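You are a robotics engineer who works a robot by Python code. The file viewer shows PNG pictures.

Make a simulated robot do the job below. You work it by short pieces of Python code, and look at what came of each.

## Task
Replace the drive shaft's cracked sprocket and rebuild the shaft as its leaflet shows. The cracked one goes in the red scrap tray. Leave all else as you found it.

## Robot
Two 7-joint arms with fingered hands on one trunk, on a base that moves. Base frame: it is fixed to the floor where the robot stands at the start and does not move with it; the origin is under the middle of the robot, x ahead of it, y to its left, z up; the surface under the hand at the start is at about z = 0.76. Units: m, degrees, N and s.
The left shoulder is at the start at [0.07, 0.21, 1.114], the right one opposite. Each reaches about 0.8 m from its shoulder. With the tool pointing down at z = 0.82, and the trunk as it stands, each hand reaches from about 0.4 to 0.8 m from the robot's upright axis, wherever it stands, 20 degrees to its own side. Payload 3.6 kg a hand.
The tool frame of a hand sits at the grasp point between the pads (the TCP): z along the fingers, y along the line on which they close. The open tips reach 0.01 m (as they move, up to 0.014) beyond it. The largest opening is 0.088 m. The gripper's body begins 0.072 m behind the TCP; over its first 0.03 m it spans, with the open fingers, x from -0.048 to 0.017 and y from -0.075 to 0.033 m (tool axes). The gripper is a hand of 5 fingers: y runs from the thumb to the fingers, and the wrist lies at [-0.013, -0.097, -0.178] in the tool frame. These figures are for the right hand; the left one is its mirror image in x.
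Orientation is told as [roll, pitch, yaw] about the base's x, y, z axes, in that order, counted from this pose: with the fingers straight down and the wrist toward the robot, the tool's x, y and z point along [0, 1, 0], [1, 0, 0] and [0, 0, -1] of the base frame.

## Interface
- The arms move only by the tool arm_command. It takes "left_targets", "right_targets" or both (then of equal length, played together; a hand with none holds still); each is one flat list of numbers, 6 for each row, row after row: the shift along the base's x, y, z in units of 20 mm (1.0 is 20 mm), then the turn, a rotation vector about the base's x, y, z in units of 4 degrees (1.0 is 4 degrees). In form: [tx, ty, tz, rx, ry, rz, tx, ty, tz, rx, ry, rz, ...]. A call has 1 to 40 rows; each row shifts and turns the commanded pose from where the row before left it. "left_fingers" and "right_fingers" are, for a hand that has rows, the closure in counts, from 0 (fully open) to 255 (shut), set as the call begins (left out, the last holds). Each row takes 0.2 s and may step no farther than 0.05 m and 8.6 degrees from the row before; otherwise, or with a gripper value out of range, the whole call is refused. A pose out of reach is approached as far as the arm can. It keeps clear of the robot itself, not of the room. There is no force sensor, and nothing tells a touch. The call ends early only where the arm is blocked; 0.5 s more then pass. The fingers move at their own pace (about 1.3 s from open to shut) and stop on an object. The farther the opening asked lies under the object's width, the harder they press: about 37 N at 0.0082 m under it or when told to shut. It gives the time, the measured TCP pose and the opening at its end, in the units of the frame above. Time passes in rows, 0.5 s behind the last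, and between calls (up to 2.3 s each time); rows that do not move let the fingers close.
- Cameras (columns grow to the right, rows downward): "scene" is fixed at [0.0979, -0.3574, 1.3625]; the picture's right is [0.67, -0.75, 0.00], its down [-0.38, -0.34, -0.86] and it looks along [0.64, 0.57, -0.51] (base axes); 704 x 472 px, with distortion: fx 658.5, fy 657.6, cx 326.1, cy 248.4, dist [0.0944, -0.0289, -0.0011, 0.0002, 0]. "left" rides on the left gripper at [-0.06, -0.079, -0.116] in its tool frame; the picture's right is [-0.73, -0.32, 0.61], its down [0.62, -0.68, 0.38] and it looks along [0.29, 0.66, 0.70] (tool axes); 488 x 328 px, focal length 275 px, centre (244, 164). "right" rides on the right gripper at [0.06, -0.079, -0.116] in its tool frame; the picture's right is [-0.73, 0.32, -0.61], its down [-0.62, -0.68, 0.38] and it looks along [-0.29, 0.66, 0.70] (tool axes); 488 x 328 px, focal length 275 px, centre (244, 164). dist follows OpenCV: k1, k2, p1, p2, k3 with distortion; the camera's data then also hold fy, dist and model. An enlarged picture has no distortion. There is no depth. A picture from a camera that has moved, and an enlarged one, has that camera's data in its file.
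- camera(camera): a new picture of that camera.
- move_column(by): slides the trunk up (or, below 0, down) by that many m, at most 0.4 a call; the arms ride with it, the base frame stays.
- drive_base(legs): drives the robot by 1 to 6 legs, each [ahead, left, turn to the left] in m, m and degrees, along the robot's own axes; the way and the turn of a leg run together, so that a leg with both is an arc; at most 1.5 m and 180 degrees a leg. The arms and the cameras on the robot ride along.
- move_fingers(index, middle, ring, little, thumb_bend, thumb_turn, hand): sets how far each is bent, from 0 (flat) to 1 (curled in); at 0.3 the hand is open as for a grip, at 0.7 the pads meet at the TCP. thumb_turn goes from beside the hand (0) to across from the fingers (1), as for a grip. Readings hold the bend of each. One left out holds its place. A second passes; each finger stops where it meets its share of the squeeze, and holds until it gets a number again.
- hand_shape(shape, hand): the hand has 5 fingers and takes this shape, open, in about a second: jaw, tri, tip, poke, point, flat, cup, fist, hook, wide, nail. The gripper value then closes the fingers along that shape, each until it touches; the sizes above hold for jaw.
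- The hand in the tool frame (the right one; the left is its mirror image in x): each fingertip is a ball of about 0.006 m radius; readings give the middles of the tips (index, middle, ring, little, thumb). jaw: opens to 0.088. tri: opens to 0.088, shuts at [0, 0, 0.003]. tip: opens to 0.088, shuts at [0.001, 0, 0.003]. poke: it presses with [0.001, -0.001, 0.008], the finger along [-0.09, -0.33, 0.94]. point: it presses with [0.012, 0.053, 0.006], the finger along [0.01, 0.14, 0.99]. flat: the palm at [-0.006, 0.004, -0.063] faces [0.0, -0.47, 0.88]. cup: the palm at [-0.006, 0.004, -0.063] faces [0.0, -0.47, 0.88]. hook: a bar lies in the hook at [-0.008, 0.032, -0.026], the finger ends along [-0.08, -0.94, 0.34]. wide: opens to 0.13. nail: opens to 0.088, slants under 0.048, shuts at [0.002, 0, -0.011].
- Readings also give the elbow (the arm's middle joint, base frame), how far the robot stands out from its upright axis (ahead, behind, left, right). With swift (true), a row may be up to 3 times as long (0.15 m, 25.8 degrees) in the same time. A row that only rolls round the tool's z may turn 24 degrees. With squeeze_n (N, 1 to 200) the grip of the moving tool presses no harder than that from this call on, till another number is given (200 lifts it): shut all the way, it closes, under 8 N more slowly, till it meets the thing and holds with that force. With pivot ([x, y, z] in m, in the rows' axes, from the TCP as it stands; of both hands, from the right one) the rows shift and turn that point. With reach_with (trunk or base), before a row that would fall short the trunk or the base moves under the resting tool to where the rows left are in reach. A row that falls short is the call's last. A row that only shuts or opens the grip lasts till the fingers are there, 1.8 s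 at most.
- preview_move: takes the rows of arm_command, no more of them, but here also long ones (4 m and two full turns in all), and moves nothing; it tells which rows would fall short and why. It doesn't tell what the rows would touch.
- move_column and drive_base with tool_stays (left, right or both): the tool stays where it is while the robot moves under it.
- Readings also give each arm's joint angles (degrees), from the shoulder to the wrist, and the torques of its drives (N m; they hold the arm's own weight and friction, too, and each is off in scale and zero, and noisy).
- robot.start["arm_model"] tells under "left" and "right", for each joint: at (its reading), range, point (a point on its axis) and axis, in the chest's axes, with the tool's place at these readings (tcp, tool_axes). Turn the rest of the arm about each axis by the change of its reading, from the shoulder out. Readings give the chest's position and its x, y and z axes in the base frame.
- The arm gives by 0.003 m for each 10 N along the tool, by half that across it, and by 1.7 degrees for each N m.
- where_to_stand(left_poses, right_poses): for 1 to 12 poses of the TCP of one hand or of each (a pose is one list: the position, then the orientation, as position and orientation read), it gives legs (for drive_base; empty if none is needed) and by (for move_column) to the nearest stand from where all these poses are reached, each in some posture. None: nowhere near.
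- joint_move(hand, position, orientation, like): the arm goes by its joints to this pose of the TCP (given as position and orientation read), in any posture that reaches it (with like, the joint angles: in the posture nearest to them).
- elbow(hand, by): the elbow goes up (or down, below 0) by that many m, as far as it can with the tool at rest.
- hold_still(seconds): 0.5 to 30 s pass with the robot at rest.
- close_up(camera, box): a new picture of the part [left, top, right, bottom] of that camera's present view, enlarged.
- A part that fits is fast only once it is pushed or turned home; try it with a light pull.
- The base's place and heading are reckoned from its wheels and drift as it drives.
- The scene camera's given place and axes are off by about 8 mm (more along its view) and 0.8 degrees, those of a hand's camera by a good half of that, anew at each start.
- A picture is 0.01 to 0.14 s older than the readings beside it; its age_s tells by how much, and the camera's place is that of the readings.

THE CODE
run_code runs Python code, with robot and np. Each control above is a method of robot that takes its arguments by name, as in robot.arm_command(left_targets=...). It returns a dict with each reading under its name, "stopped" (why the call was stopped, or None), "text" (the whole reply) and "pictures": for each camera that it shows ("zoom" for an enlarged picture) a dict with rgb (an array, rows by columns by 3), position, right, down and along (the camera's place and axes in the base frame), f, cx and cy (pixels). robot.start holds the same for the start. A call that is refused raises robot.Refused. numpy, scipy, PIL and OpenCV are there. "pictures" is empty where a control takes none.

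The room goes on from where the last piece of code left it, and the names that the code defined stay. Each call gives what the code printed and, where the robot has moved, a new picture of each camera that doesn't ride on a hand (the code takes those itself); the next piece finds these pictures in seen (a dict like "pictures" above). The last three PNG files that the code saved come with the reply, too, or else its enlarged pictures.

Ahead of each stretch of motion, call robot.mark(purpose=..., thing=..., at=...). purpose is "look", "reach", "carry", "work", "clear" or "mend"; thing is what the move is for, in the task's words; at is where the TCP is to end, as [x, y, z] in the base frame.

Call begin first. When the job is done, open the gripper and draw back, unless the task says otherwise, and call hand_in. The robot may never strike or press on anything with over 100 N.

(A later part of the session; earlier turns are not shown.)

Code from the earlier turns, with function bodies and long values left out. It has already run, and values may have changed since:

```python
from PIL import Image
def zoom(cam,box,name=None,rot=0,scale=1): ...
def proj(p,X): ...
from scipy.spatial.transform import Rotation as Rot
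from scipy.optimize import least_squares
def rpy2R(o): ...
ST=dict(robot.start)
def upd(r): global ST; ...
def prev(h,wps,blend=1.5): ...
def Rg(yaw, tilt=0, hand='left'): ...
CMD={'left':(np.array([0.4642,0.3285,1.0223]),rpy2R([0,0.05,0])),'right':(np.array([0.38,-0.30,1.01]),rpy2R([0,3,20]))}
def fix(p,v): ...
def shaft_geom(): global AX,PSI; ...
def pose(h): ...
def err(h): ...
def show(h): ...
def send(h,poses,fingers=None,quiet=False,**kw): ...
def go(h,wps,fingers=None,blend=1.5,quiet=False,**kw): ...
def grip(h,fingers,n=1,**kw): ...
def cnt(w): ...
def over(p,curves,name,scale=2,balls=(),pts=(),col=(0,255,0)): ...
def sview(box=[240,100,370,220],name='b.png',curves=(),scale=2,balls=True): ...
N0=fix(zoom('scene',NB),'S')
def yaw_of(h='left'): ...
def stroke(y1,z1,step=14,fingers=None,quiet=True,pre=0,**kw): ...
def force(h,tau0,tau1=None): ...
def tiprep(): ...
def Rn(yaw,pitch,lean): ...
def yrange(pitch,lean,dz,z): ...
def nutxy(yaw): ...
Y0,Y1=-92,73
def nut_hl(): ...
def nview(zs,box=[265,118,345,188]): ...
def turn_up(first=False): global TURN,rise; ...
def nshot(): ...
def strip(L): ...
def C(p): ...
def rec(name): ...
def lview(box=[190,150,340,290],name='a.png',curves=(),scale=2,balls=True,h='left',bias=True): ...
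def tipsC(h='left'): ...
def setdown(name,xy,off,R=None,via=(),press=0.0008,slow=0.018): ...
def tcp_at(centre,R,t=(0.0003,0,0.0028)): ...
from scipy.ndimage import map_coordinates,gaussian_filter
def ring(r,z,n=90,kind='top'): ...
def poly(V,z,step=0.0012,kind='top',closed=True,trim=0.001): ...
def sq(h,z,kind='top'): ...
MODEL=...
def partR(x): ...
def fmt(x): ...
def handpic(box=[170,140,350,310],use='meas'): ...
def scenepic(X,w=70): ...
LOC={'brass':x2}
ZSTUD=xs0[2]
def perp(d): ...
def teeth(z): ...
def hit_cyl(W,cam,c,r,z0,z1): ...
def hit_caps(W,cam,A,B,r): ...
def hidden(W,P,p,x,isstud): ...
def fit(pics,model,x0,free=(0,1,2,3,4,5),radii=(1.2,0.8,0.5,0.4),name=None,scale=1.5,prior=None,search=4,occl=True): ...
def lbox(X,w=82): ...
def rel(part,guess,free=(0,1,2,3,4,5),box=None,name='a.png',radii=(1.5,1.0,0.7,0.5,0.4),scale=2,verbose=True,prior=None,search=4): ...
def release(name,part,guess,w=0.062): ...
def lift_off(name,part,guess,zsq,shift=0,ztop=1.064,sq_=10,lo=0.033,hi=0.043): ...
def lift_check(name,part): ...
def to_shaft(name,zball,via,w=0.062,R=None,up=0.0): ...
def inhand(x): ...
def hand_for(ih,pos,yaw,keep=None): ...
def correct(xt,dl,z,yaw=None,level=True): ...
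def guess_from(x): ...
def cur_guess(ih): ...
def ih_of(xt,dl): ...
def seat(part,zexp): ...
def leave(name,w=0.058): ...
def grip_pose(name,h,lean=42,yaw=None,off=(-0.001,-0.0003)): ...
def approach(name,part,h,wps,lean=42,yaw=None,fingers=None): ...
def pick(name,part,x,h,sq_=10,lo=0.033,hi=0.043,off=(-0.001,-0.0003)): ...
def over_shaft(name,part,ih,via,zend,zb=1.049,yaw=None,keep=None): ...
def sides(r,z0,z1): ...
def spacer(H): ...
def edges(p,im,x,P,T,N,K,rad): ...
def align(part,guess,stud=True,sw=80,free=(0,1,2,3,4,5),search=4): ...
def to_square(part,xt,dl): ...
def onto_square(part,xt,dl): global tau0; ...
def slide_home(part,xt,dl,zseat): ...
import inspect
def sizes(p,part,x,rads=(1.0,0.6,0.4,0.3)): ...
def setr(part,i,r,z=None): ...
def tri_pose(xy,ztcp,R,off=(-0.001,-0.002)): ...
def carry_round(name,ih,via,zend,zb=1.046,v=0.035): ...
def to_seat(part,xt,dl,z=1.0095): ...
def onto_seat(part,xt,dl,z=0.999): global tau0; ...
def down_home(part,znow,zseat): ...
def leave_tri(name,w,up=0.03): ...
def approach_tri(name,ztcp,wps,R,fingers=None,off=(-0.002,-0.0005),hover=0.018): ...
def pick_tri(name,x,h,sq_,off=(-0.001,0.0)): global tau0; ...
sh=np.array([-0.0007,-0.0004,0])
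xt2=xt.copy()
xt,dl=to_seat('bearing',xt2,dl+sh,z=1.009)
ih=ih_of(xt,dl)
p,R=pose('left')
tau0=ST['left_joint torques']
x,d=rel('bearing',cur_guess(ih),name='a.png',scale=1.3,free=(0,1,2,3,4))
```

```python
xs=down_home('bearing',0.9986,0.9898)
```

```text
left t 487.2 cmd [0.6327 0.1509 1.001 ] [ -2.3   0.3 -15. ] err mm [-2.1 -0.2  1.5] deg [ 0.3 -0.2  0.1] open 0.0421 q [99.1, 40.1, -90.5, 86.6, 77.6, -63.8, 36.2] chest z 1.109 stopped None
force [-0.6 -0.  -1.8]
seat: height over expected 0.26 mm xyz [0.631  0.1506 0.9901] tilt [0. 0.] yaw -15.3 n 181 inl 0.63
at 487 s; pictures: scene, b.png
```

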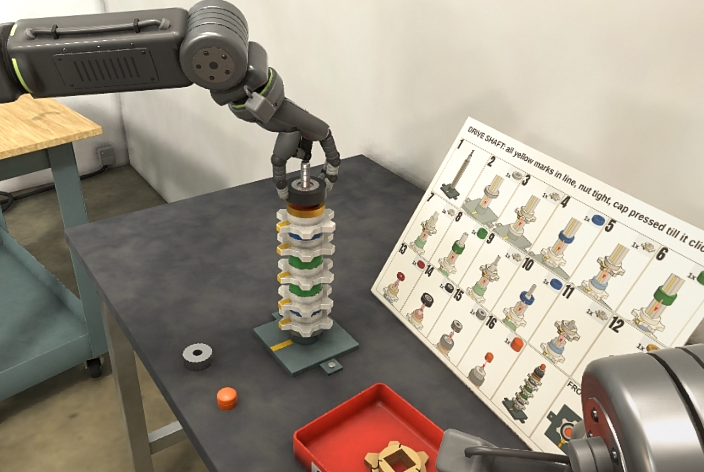

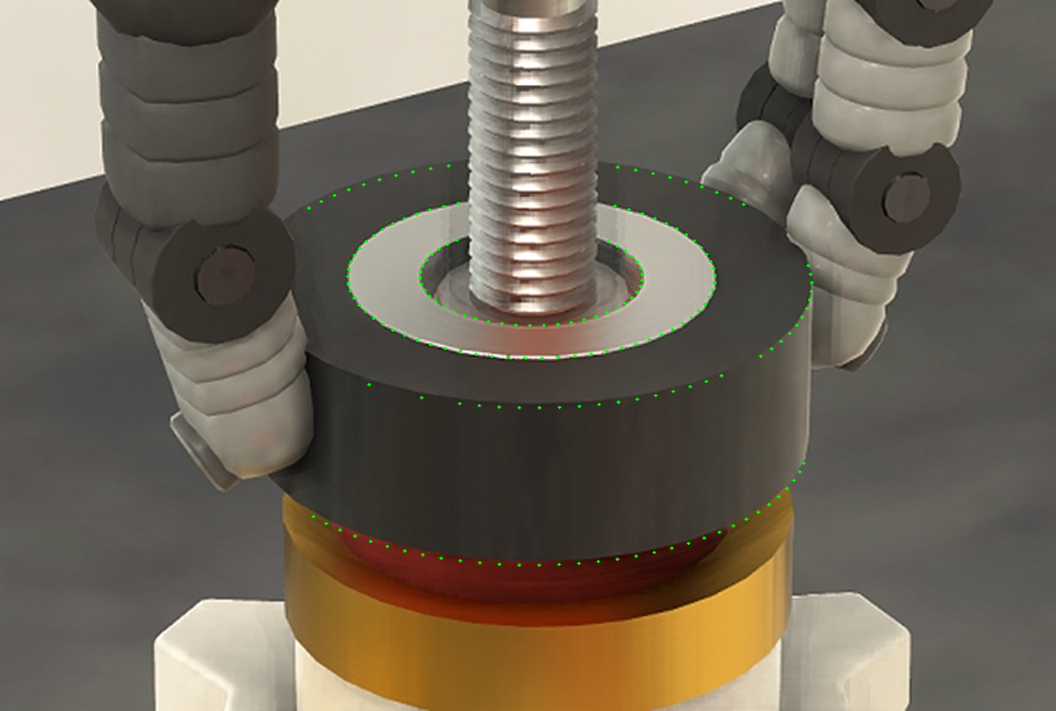

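```python
LOC['nut'][:2]=[0.5019,0.2271]
p,R=pose('left')
for yw in(5,20,35):
    Rq=Rg(yw,0);P=tri_pose(LOC['nut'],0.772,Rq,(-0.001,-0.0005))
    prev('left',[(p+[0,0,0.045],None,0.015),([0.56,0.19,1.03],Rg(-5,0),0.03),(P+[0,0,0.06],Rq),(P,Rq,0.02)])
print(Y0,Y1,yrange(0,0,0.12,1.03),yrange(0,0,0.12,1.058),yrange(0,0,0.16,1.058),yrange(0,0,0.16,1.025))
```

```text
16 rows: every row is in reach
left fingertips at the last pose, as now bent (base frame): [[0.531, 0.221, 0.769], [0.528, 0.237, 0.77], [0.497, 0.247, 0.828], [0.495, 0.257, 0.832], [0.474, 0.225, 0.77]]
16 rows: every row is in reach
left fingertips at the last pose, as now bent (base frame): [[0.531, 0.228, 0.768], [0.525, 0.243, 0.769], [0.492, 0.245, 0.827], [0.488, 0.254, 0.831], [0.475, 0.218, 0.769]]
16 rows: every row is in reach
left fingertips at the last pose, as now bent (base frame): [[0.529, 0.236, 0.769], [0.519, 0.248, 0.77], [0.487, 0.242, 0.828], [0.481, 0.249, 0.832], [0.478, 0.211, 0.77]]
-92 73 ([-100, 75], 175) ([-95, 75], 170) ([-100, 80], 180) ([-100, 80], 180)
at 487 s; pictures: scene
```

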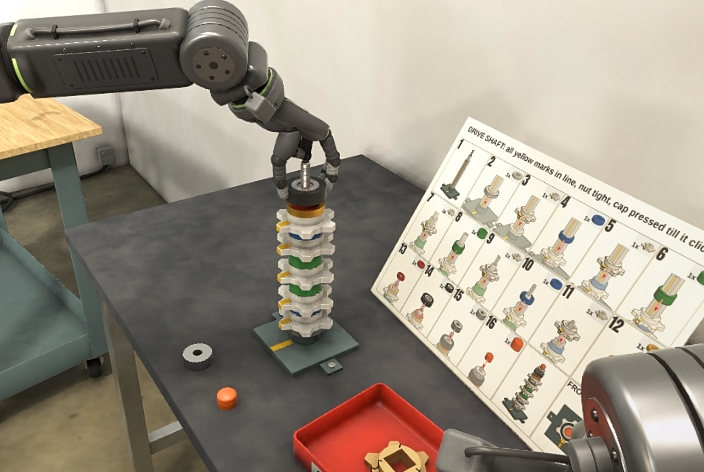

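```python
p,R=pose('left');robot.mark(purpose='clear',thing='bearing',at=list((p+[-0.01,0.04,0.045]).round(3)))
grip('left',cnt(0.062),quiet=True)
wps=[(p+[0,0,0.03],None,0.015),(p+[-0.005,0.045,0.045],None,0.025),([0.55,0.225,0.98],Rg(-15,0))]
x=approach_tri('nut',0.772,wps,Rg(-15,0),off=(-0.001,-0.0005),hover=0.022)
sview([150,290,250,385],scale=1.3);
```

```text
left t 492.8 cmd [0.5055 0.2271 0.7939] [  0.   0. -15.] err mm [-2.7 -1.3  0.2] deg [-0.   0.2  0.2] open 0.0625 q [76.5, 63.2, -100.3, 114.5, 43.1, -46.9, 56.1] chest z 1.1124 stopped None
nut from pinch (along,left,up) mm [ -2.2    0.69 -32.82] tilt(about along,left) [0. 0.] yaw 0.0 n 165 inl 0.64
xyz [0.501  0.2286 0.7584] tilt [0. 0.] yaw 0.0 was xyz [0.5019 0.2271 0.7602] tilt [0. 0.] yaw 0.0
[[-0.0081, 0.0369, 0.004], [0.0086, 0.0363, 0.0037], [0.021, -0.0061, -0.0456], [0.0299, -0.0063, -0.0518], [0.0, -0.0376, 0.0035]] [[0.5365 0.2099 0.79  ]
 [0.5403 0.2262 0.7903]
 [0.4667 0.2371 0.7905]]
at 493 s; pictures: scene, a.png, b.png
```

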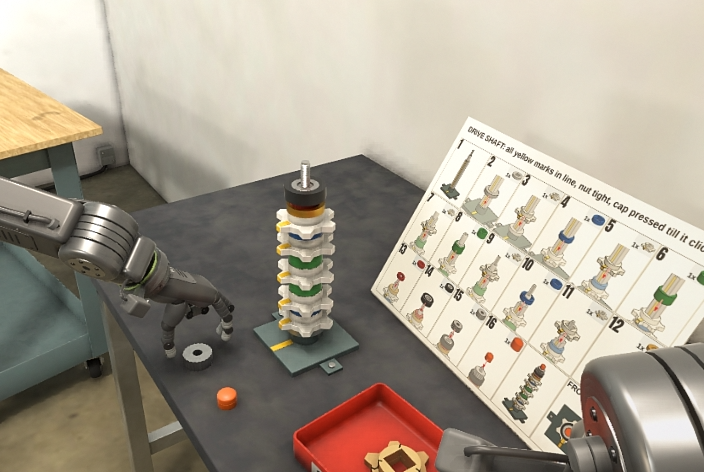

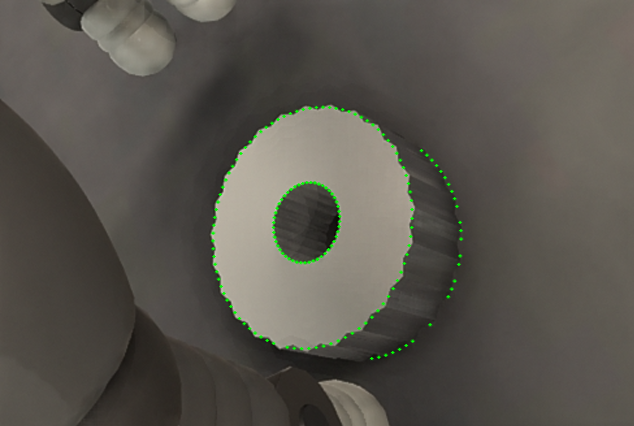

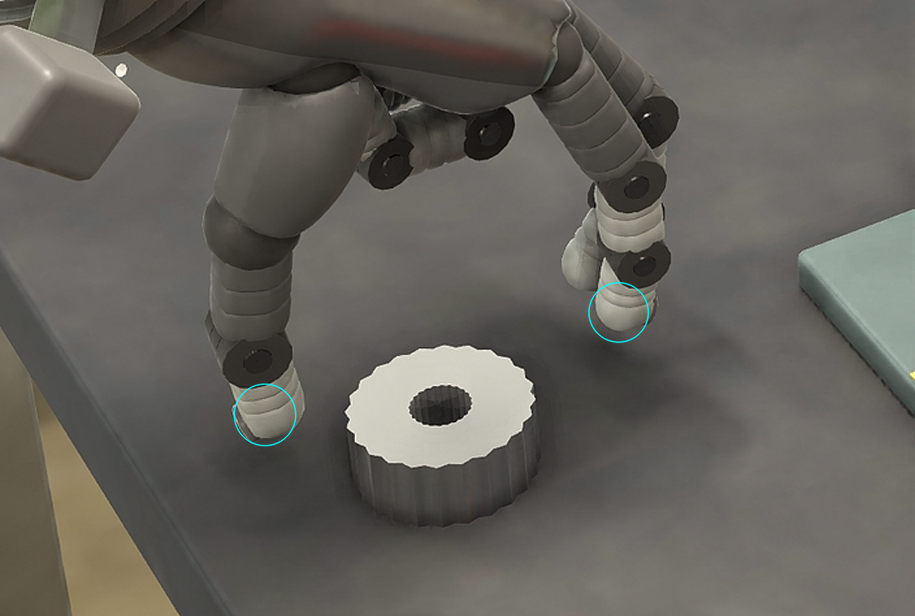

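```python
x[1]-=0.0007
x=pick_tri('nut',x,0.0116,14)
sview([160,315,235,380],scale=1.3);
```

```text
left t 494.1 cmd [0.5045 0.2274 0.7727] [  0.   0. -15.] err mm [-1.8 -0.8  1.8] deg [-0.   0.2  0.2] open 0.0625 q [73.6, 62.2, -100.5, 112.7, 39.8, -45.0, 57.7] chest z 1.1124 stopped None
force [ 0.1 -0.2 -0.9]
left t 496.4 cmd [0.5045 0.2274 0.7727] [  0.   0. -15.] err mm [-1.7 -0.7  1.5] deg [-0.   0.2  0.2] open 0.0287 q [73.5, 62.2, -100.5, 112.7, 39.7, -45.0, 57.8] chest z 1.1124 stopped None
nut from pinch (along,left,up) mm [ -0.87   1.43 -12.02] tilt(about along,left) [0.1 0.2] yaw 0.0 n 118 inl 0.74
[[-0.0086, 0.0192, 0.0038], [0.0082, 0.019, 0.0032], [0.0219, -0.0059, -0.051], [0.03, -0.007, -0.0559], [-0.0002, -0.023, 0.0022]] [-1.1  0.3  1.4]
at 496 s; pictures: scene, a.png, b.png
```

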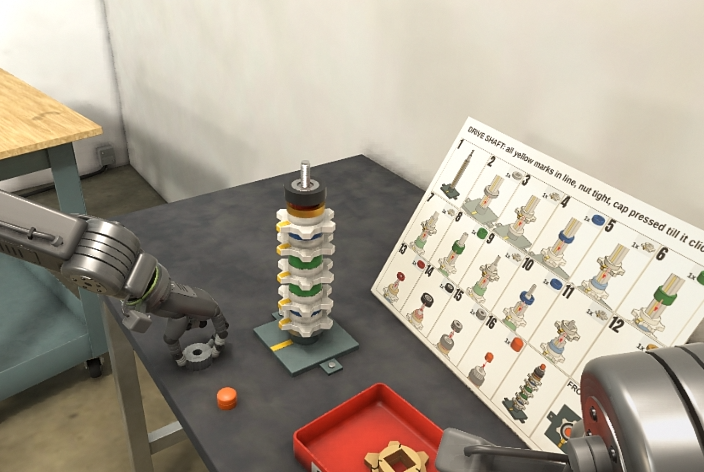

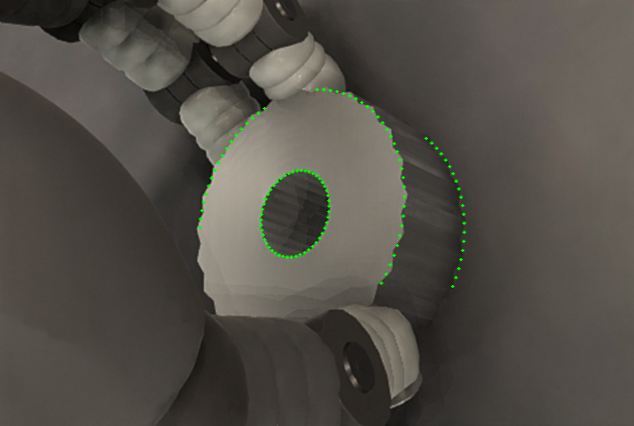

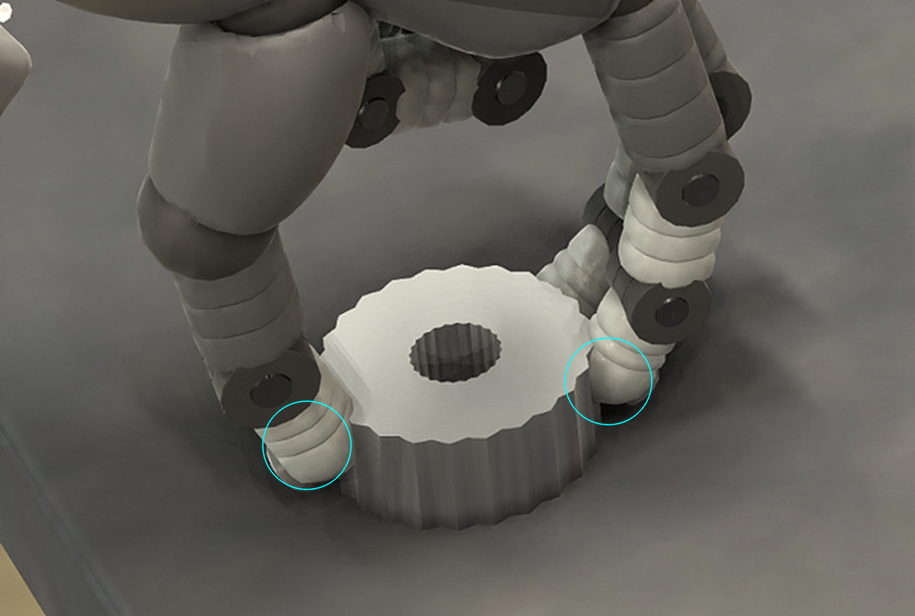

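```python
ih=inhand(x)
robot.mark(purpose='carry',thing='nut',at=[0.632,0.149,1.031])
z0=ST['left_position'][2]
r=upd(robot.move_column(by=0.12,tool_stays='right'));print(r['stopped'],ST['left_position'],ST['chest position'],ST['left_position'][2]-z0)
p,R=pose('left');CMD['left']=(p+[0,0,0.12],R);show('left')
x,d=rel('nut',cur_guess(ih),name='a.png',scale=1.3,free=(0,1,2,3,4));print(ST['left_fingertips'])
```

```text
None [0.5032, 0.2263, 0.8936] [0.0028, -0.0003, 1.23] 0.11939999999999995
left t 498.9 cmd [0.5045 0.2274 0.8927] [  0.   0. -15.] err mm [-1.3 -1.1  0.9] deg [-0.   0.2  0.2] open 0.0277 q [75.5, 62.1, -102.6, 112.9, 39.8, -44.6, 58.6] chest z 1.23 stopped None
nut from pinch (along,left,up) mm [ -0.87   1.25 -12.21] tilt(about along,left) [-0.4 -0.4] yaw 0.0 n 97 inl 0.77
[[-0.0086, 0.0192, 0.0038], [0.0082, 0.019, 0.0032], [0.0208, -0.0051, -0.0549], [0.0312, -0.005, -0.0588], [-0.0014, -0.0235, 0.0028]]
at 499 s; pictures: scene, a.png
```

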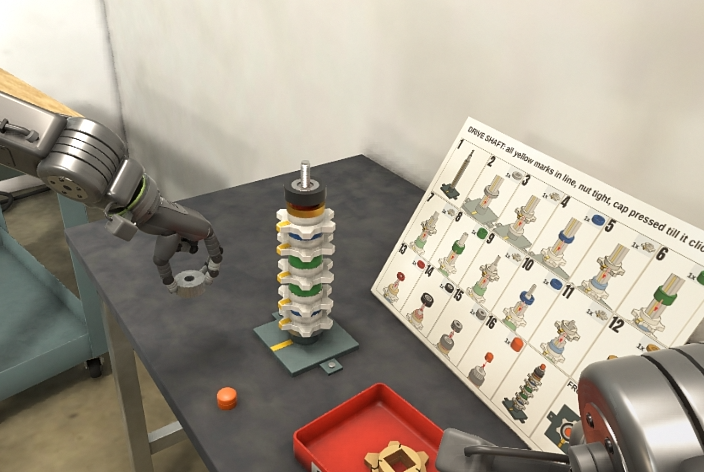

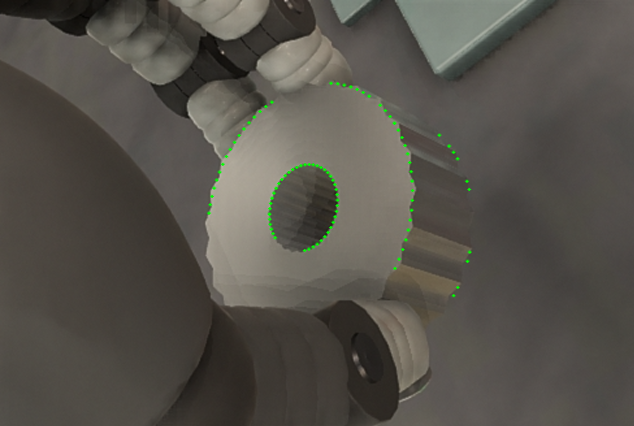

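```python
ih=inhand(x)
p,R=pose('left');M=R@ih[1];yaw=np.degrees(np.arctan2(M[1,0],M[0,0]))
P1,R1=hand_for(ih,[*AX,1.0415],yaw);P1=P1+[-0.0005,0.0005,0]
go('left',[([0.54,0.208,1.035],R1),([0.585,0.178,P1[2]+0.012],None,0.035),(P1+[0,0,0.008],None,0.03),(P1,None,0.006)])
xt,dl=align('nut',cur_guess(ih),stud=False)
```

```text
left t 502.1 cmd [0.6337 0.149  1.0564] [  0.4   0.4 -15. ] err mm [-1.1  0.2  0.8] deg [-0.3  0.3  0.3] open 0.0277 q [93.4, 39.7, -94.0, 88.2, 69.7, -58.8, 40.4] chest z 1.2322 stopped None
nut in pinch [ -1.3   1.1 -11.6] hand off [1.4 0.1 1.7] readings [ 1.1 -0.6  1.9] inl [(125, 0.79), (122, 0.8)]
 PART FROM AXIS mm [0.45 0.48] z 1.0439 tilt [-0.4  0.1] yaw 0.0
at 502 s; pictures: scene, a.png
```

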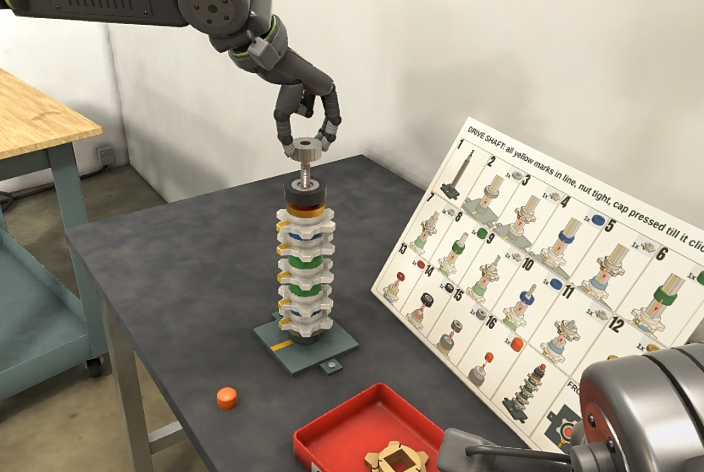

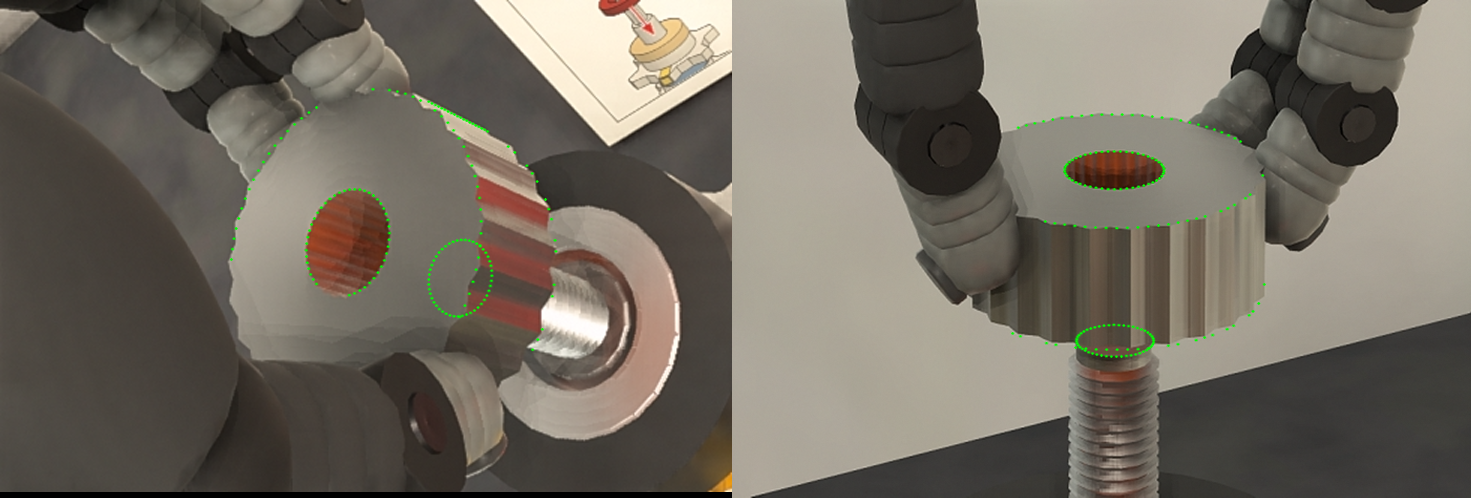

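```python
def race_off(xt,dl,zr=1.0066,name='a.png'):
    q=lview(lbox([*AX,1.012],130),name=None);q['position']=q['position']+dl
    im=gaussian_filter(np.asarray(q['rgb']).astype(np.float32)**0.8,(1,1,0))
    c=np.array([0.6310,0.1506,zr]);a=np.radians(np.arange(0,360,3.));P=np.c_[0.017*np.cos(a),0.017*np.sin(a),0*a];T=np.c_[-np.sin(a),np.cos(a),0*a]
    # keep the points that the nut and stud don't hide
    W=c+P;ok=np.ones(len(P),bool)
    for s_ in np.linspace(0.02,0.6,60):
        X=W+s_*(q['position']-W);ok&=~((np.hypot(*(X[:,:2]-xt[:2]).T)<0.0215)&(X[:,2]>xt[2]-0.002)&(X[:,2]<xt[2]+0.018))&~((np.hypot(*(X[:,:2]-AX).T)<0.007)&(X[:,2]<ZSTUD))
    P=P[ok];T=T[ok];e0=np.zeros(2)
    for rad in(1.5,1.0,0.6,0.4):
        W=c+np.r_[e0,0]+P;uv=proj(q,W);t=proj(q,W+1e-4*T)-uv;t/=np.linalg.norm(t,axis=1)[:,None];n=np.c_[t[:,1],-t[:,0]];pm=q['f']/np.mean((W-q['position'])@q['along'])/1000
        s=np.arange(-rad*pm,rad*pm,0.25);Q=uv[:,None]+s[None,:,None]*n[:,None]-0.5
        pr=np.stack([map_coordinates(im[...,k],[Q[...,1],Q[...,0]],order=1,mode='nearest') for k in range(3)],-1);g=np.linalg.norm(pr[:,4:]-pr[:,:-4],axis=-1);j=g.argmax(1);E=uv+s[2:-2][j][:,None]*n
        sol=least_squares(lambda y:((proj(q,c+np.r_[y,0]+P)-E)*n).sum(1)/pm,e0,loss='cauchy',f_scale=0.12,x_scale=1e-3);e0=sol.x
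    over(q,[c+np.r_[e0,0]+P],name,2)
    print('ring appears shifted by',(e0*1000).round(2),'n',len(P),'inl',np.mean(abs(sol.fun)<0.2).round(2))
    # the hand (with the nut) is off by -e0 along the hand ray; the scene ray fixes the rest
    M=perp(c-q['position']);s=scenepic(xt[:3],80);v=xt[:3]-s['position'];v/=np.linalg.norm(v)
    k=np.linalg.lstsq((M@v)[:,None],-M@np.r_[e0,0],rcond=None)[0][0];print('shift along the scene ray mm',round(k*1000,2),'left over',((M@v*k+M@np.r_[e0,0])*1000).round(2),'nut from axis',((xt[:3]+k*v)[:2]-AX)*1000,xt[2]+k*v[2])
    return k*v
sh=race_off(xt,dl)
```

```text
ring appears shifted by [-0.47 -0.28] n 71 inl 0.99
shift along the scene ray mm 0.72 left over [-0.12  0.11 -0.03] nut from axis [0.9286 0.936 ] 1.043599075429838
at 502 s; pictures: a.png
```

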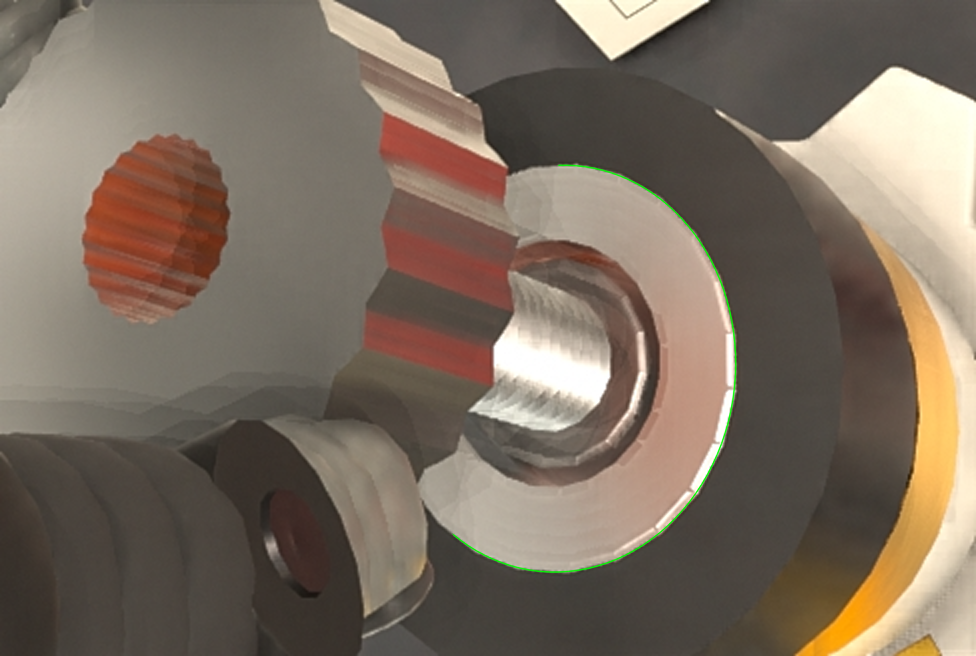

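```python
ih=ih_of(xt,dl);p,R=pose('left');tau0=ST['left_joint torques']
go('left',[(p+[-0.0007,-0.0007,-0.0048],None,0.0025)],blend=0.8);print(force('left',tau0))
xt,dl=align('nut',cur_guess(ih),stud=False)
sh=race_off(xt,dl,name='c.png')
```

```text
left t 503.7 cmd [0.633  0.1483 1.0516] [  0.4   0.4 -15. ] err mm [-2.5 -1.5  0. ] deg [-0.2  0.2  0.2] open 0.0277 q [92.8, 39.6, -94.1, 88.4, 69.1, -58.4, 40.8] chest z 1.2322 stopped None
[ 0.9 -0.5 -0.5]
nut in pinch [ -1.3   1.2 -11.7] hand off [ 1.2 -0.5  1.4] readings [ 0.7 -1.1  0.7] inl [(131, 0.78), (125, 0.85)]
 PART FROM AXIS mm [-0.3  -0.77] z 1.0386 tilt [-0.3  0.1] yaw 0.0
ring appears shifted by [-0.56 -0.24] n 64 inl 1.0
shift along the scene ray mm 0.76 left over [-0.18  0.16 -0.05] nut from axis [ 0.2109 -0.2906] 1.0383079202935048
at 504 s; pictures: scene, a.png, c.png
```

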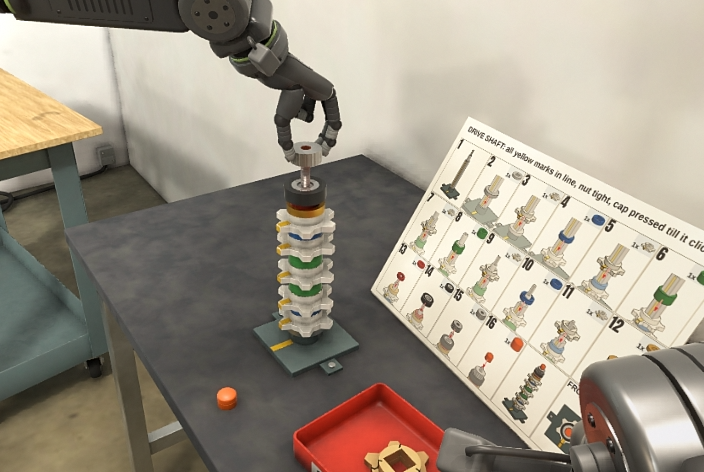

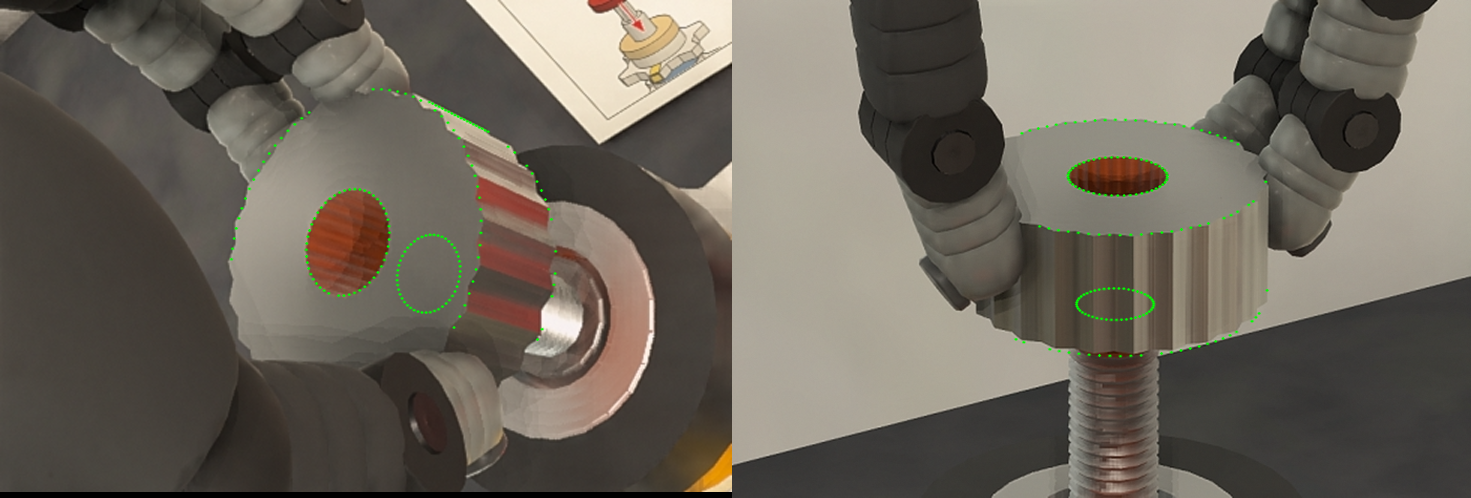

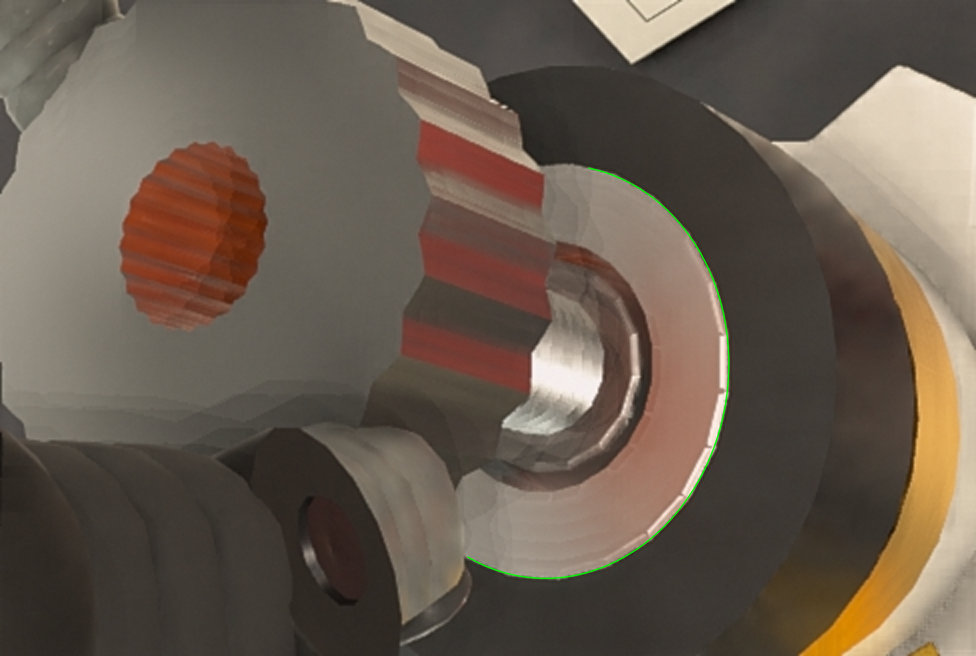

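```python
ih=ih_of(xt,dl);p,R=pose('left');tau0=ST['left_joint torques']
go('left',[(p+[0,0.0003,-0.0075],None,0.0025)],blend=0.8);print(force('left',tau0))
xt,dl=align('nut',cur_guess(ih),stud=False)
```

```text
left t 504.9 cmd [0.633  0.1486 1.0441] [  0.4   0.4 -15. ] err mm [-3.1 -0.6 -0.1] deg [-0.3  0.4  0.3] open 0.0277 q [92.0, 39.7, -94.3, 88.6, 68.3, -57.8, 41.3] chest z 1.2322 stopped None
[-0.4  0.3  0.3]
nut in pinch [ -1.3   1.1 -11.6] hand off [ 1.1 -0.1  1.1] readings [ 0.2 -1.5  0.6] inl [(126, 0.78), (126, 0.79)]
 PART FROM AXIS mm [-0.5  -0.08] z 1.0309 tilt [-0.4 -0. ] yaw 0.0
at 505 s; pictures: scene, a.png
```

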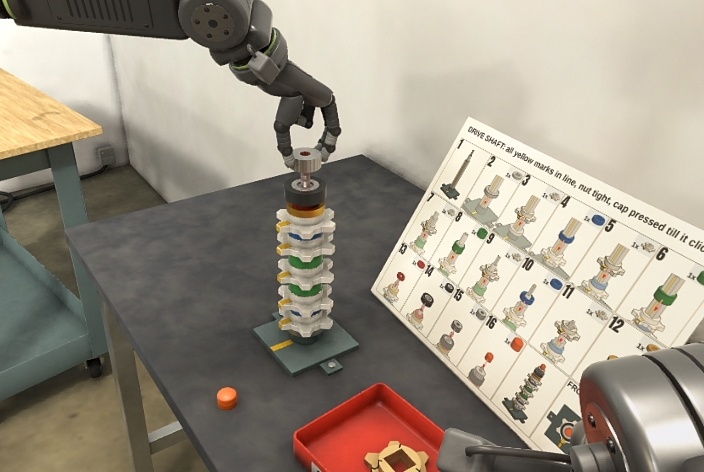

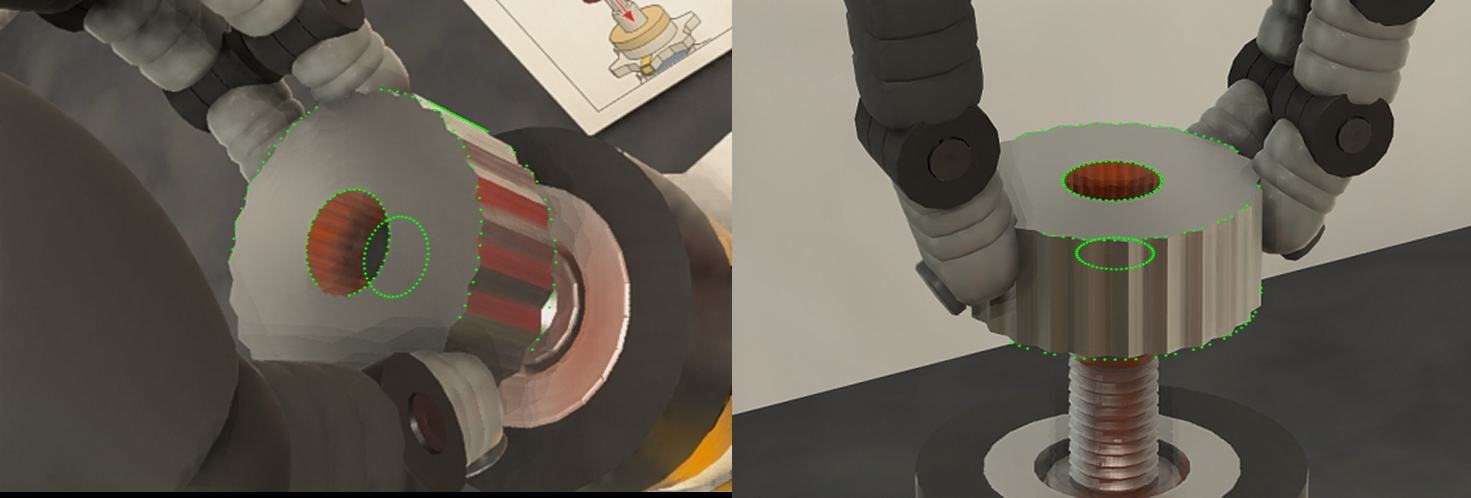

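```python
ih=ih_of(xt,dl);p,R=pose('left')
go('left',[(p+[0.0003,0,-0.010],None,0.004),(p+[0.0003,0,-0.0155],None,0.002)],blend=0.8);print(force('left',tau0))
def nutz(z0,name='b.png'):
    s=scenepic([*AX,1.022],62)
    x,i=fit([s],MODEL['nut'][:1]+MODEL['nut'][2:],[*AX,z0,0,0,0],free=(0,1,2),radii=(1,0.7,0.5,0.4),search=0,prior=[1e-4,1e-4,1e-2,1,1,0.1],name=name,scale=1.2);print('nut base',x[:3].round(4),i);return x[2]
zn=nutz(1.0162)
x,d=rel('nut',cur_guess(ih),name='a.png',scale=1.3,free=(0,1,2,3,4))
```

```text
left t 506.6 cmd [0.6333 0.1486 1.0286] [  0.4   0.4 -15. ] err mm [-2.2  0.2  0.2] deg [-0.2  0.2  0.2] open 0.0272 q [90.3, 39.4, -94.6, 87.9, 66.8, -56.4, 41.7] chest z 1.2318 stopped None
[2.  0.  0.5]
nut base [0.6311 0.1504 1.0151] n 68 inl 0.54
nut from pinch (along,left,up) mm [ -1.47   1.91 -12.32] tilt(about along,left) [0.1 0.1] yaw 0.0 n 76 inl 0.63
at 507 s; pictures: scene, b.png, a.png
```

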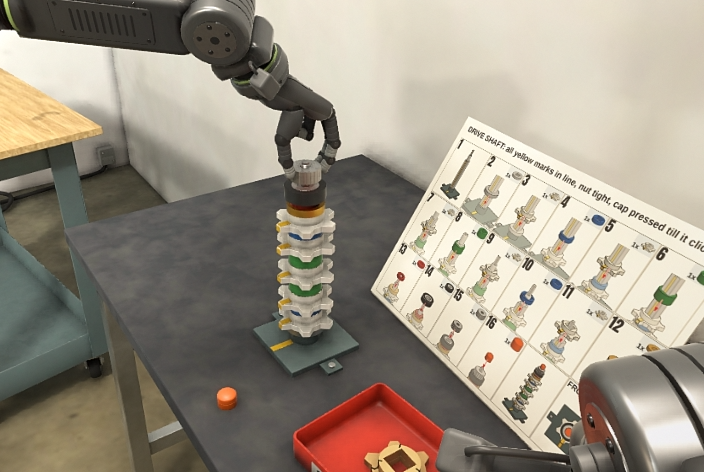

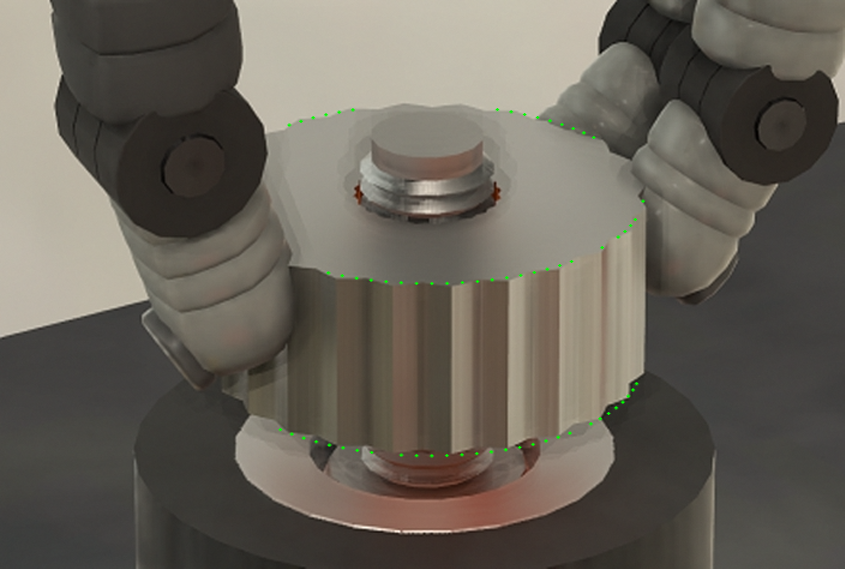

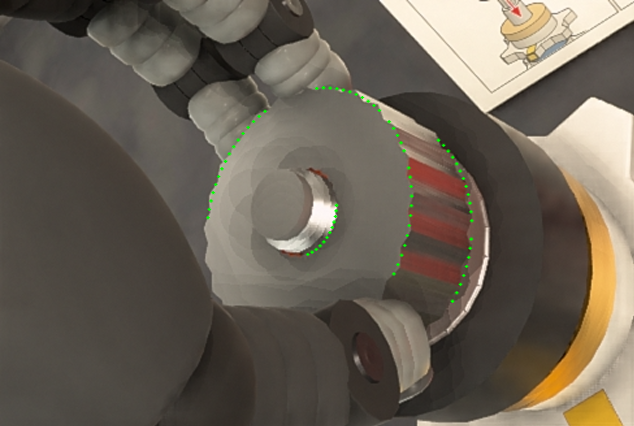

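```python
for nm in['N0','Z1','Z2','Z3']:
    v=globals()[nm];print(nm,type(v),(list(v.keys()),v['rgb'].shape,v['f'],v['position']) if isinstance(v,dict) else np.shape(v))
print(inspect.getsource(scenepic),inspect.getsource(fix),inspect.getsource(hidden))
```

```text
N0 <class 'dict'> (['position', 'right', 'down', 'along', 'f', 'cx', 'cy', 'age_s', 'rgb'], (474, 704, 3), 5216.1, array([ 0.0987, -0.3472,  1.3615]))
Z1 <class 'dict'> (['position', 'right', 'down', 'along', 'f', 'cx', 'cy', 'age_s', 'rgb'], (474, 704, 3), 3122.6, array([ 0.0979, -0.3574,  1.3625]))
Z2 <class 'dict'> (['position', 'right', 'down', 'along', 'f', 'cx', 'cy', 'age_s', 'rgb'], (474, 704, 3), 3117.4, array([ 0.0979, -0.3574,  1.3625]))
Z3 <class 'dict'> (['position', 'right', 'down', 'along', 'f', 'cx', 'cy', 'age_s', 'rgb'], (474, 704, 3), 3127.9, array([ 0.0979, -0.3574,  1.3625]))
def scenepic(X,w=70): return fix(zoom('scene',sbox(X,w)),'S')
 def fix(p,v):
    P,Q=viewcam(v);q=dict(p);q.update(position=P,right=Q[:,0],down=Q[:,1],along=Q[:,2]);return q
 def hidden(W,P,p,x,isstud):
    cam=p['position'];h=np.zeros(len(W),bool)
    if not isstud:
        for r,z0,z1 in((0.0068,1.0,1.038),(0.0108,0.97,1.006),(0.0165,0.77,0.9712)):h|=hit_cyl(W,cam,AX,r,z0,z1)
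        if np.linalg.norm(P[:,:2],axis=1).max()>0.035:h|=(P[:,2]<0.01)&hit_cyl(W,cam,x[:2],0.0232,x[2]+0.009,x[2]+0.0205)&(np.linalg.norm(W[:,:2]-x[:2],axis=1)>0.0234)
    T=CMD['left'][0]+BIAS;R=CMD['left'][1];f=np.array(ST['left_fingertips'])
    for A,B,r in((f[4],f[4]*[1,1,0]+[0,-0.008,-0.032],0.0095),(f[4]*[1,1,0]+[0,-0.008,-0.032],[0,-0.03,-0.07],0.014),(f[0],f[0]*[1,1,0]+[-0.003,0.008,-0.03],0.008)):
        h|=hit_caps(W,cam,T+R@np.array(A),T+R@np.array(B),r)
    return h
at 507 s; pictures: none, as the robot has not moved
```

```python
xr,i=fit([N0],MODEL['nut'][:1]+MODEL['nut'][2:],[*AX,1.0078,0,0,0],free=(0,1,2),radii=(1,0.7,0.5,0.4),search=0,prior=[1e-4,1e-4,1e-2,1,1,0.1],name='a.png',scale=1.5,occl=False);print(xr[:3],i)
```

```text
[0.631  0.1505 1.0079] n 119 inl 0.70
at 507 s; pictures: a.png
```

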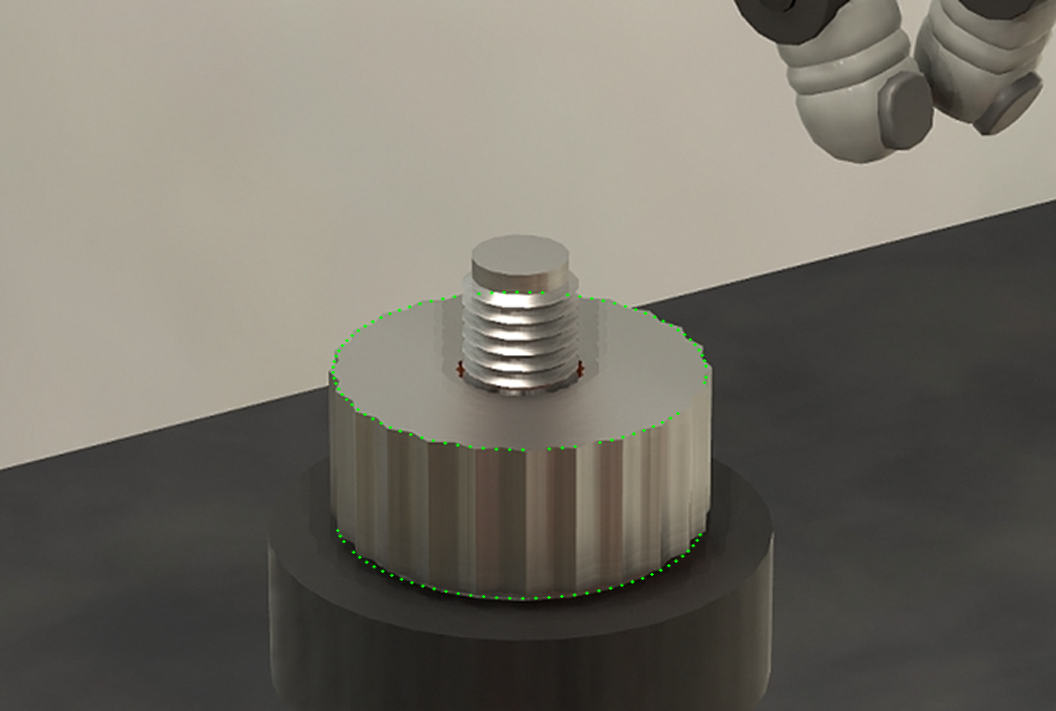

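```python
p,R=pose('left');t1=ST['left_joint torques']
go('left',[(p+[-0.0002,0,-0.002],None,0.0015)],blend=0.5);print(force('left',tau0),force('left',t1))
zn=nutz(1.0142)
```

```text
left t 507.1 cmd [0.6331 0.1486 1.0266] [  0.4   0.4 -15. ] err mm [-2.2 -0.   1.9] deg [-0.3  0.3  0.4] open 0.0272 q [90.2, 39.5, -94.6, 88.1, 66.6, -56.3, 41.9] chest z 1.2319 stopped None
[ 0.2 -0.5 -2.2] [-1.8 -0.6 -2.8]
nut base [0.6311 0.1504 1.015 ] n 75 inl 0.60
at 507 s; pictures: scene, b.png
```

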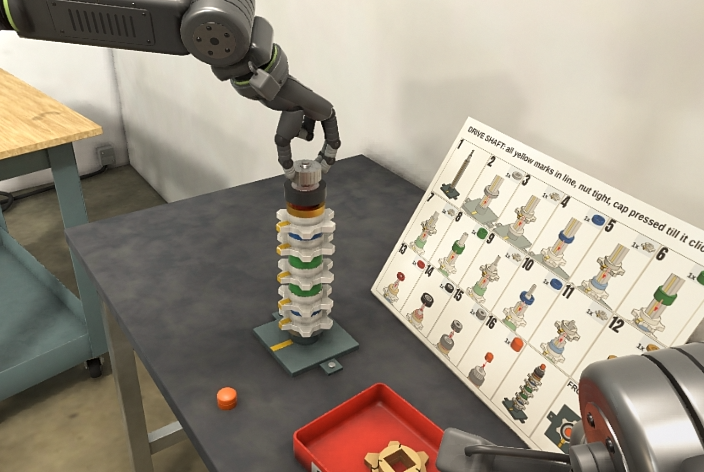

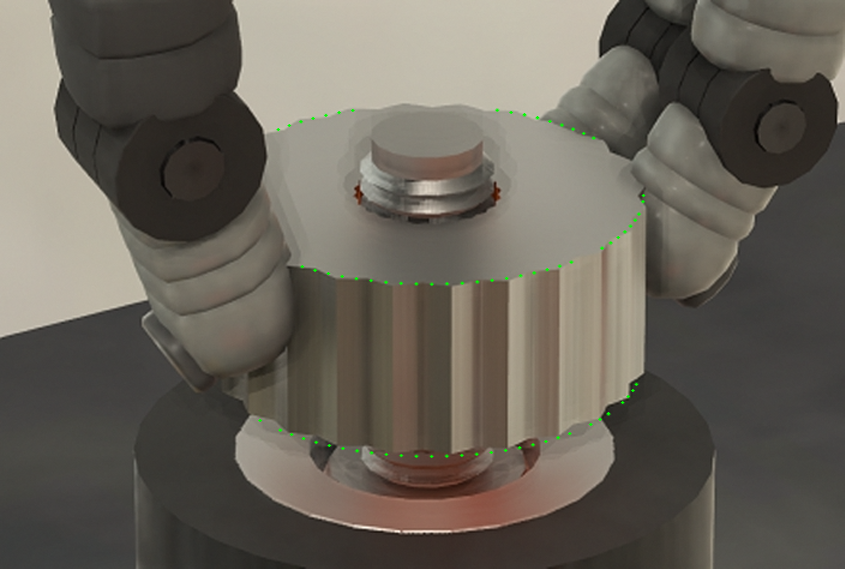

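```python
robot.mark(purpose='work',thing='nut',at=[0.631,0.150,1.021])
p,R=pose('left');y0=yaw_of();y1=-92;o=np.array([-0.0013,0.0011])
Ez=lambda y:Rot.from_euler('z',y,degrees=True).as_matrix()
c0=p[:2]+Ez(y0)[:2,:2]@o;c1=np.array([0.6325,0.1510])
s=np.cumsum([0.5,1,1,1,1,1,0.5]);s/=s[-1]
poses=[(np.r_[c0+(c1-c0)*t-Ez(y0+(y1-y0)*t)[:2,:2]@o,p[2]-0.0004*t],rpy2R([0.4*(1-t),0.4*(1-t),y0+(y1-y0)*t])) for t in s]
send('left',poses)
print(ST['left_joint torques'],ST['left_fingertips'])
zn=nutz(1.0148)
```

```text
left t 509.1 cmd [0.6314 0.1497 1.0262] [  0.   0. -92.] err mm [-2.5 -0.1  2.7] deg [-0.2 -0.1  0.3] open 0.0272 q [84.9, 25.7, -82.5, 45.7, 119.0, -79.6, -75.4] chest z 1.229 stopped None
[16.45, 0.51, 4.06, 0.46, 0.04, 0.53, -0.22] [[-0.0066, 0.0183, 0.0034], [0.0087, 0.0196, 0.0027], [0.0206, -0.0039, -0.0549], [0.0312, -0.005, -0.0588], [-0.0013, -0.0216, 0.0025]]
nut base [0.6311 0.1504 1.0149] n 58 inl 0.60
at 509 s; pictures: scene, b.png
```

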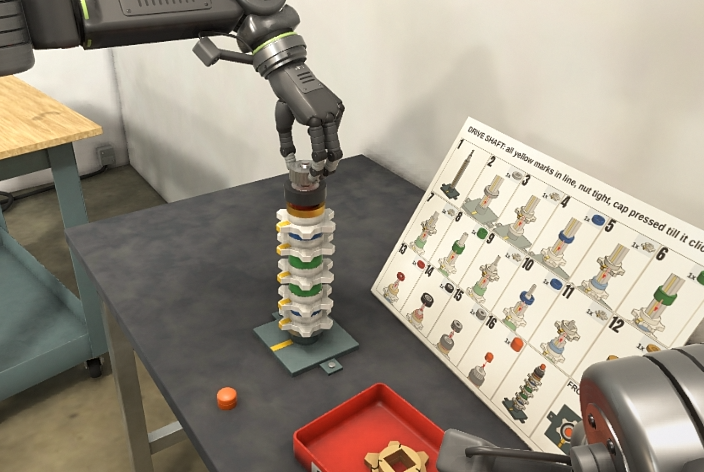

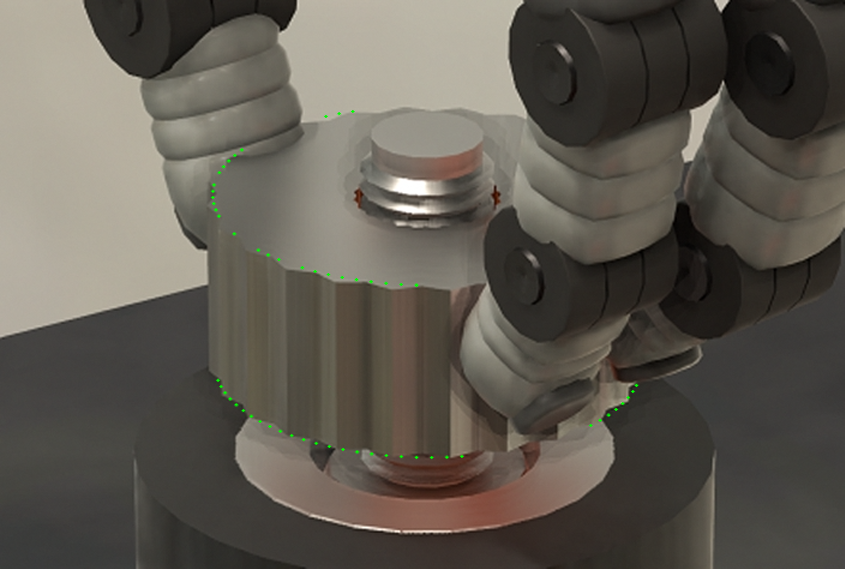

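```python
def nuttop(z0):
    s=fix(zoom('scene',[278,150,334,200]),'S')
    g=gaussian_filter(np.asarray(s['rgb']).astype(np.float32).mean(2),1)
    v=s['position'][:2]-AX;a0=np.arctan2(v[1],v[0]);a=a0+np.radians(np.arange(-62,0,1.))
    zs=np.arange(z0-0.0012,z0+0.0012,0.00002);sc=[]
    for z in zs:
        uv=proj(s,np.c_[AX[0]+0.019*np.cos(a),AX[1]+0.019*np.sin(a),np.full(len(a),z+0.0165)])
        sc.append(np.mean(map_coordinates(g,[uv[:,1]-3.5,uv[:,0]-0.5],order=1)-map_coordinates(g,[uv[:,1]+2.5,uv[:,0]-0.5],order=1)))
    sc=gaussian_filter(np.abs(sc),4);return zs[int(np.argmax(sc))],s
zn,s=nuttop(1.0147);print(zn);SH=[s]
def turn_down(sq_=14,step=20,y1=-92):
    global zn
    zg=zn+0.0113
    stroke(73,zg,step=23,fingers=116,pre=1)
    d=(73-y1)/360*0.00175
    stroke(y1,zg-d-0.0005,step=step,fingers=255,pre=1,squeeze_n=sq_)
    z,s=nuttop(zn-d*0.8);SH.append(s)
    print('t',ST['t'],'base %.4f step %.2f'%(z,(zn-z)*1000),'open',ST['left_opening'],err('left'),ST['left_joint torques']);zn=z
for k in range(2):turn_down()
def shstrip(n=3):Image.fromarray(np.hstack([np.asarray(s['rgb']).astype(np.uint8)[:,130:580] for s in SH[-n:]])).save('a.png')
shstrip()
```

```text
1.0144999999999953
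Traceback (most recent call last):
  File "code163", line 19, in <module>
    for k in range(2):turn_down()
                      ~~~~~~~~~^^
  File "code163", line 14, in turn_down
    stroke(73,zg,step=23,fingers=116,pre=1)
    ~~~~~~^^^^^^^^^^^^^^^^^^^^^^^^^^^^^^^^^
  File "code31", line 8, in stroke
    return send('left',poses,fingers,quiet,**kw)
  File "code17", line 14, in send
    r=upd(robot.arm_command(**a,**kw))
          ~~~~~~~~~~~~~~~~~^^^^^^^^^^
Refused: row 2 steps farther than a row can; nothing moved
at 509 s; pictures: scene, 787_zoom.png
```

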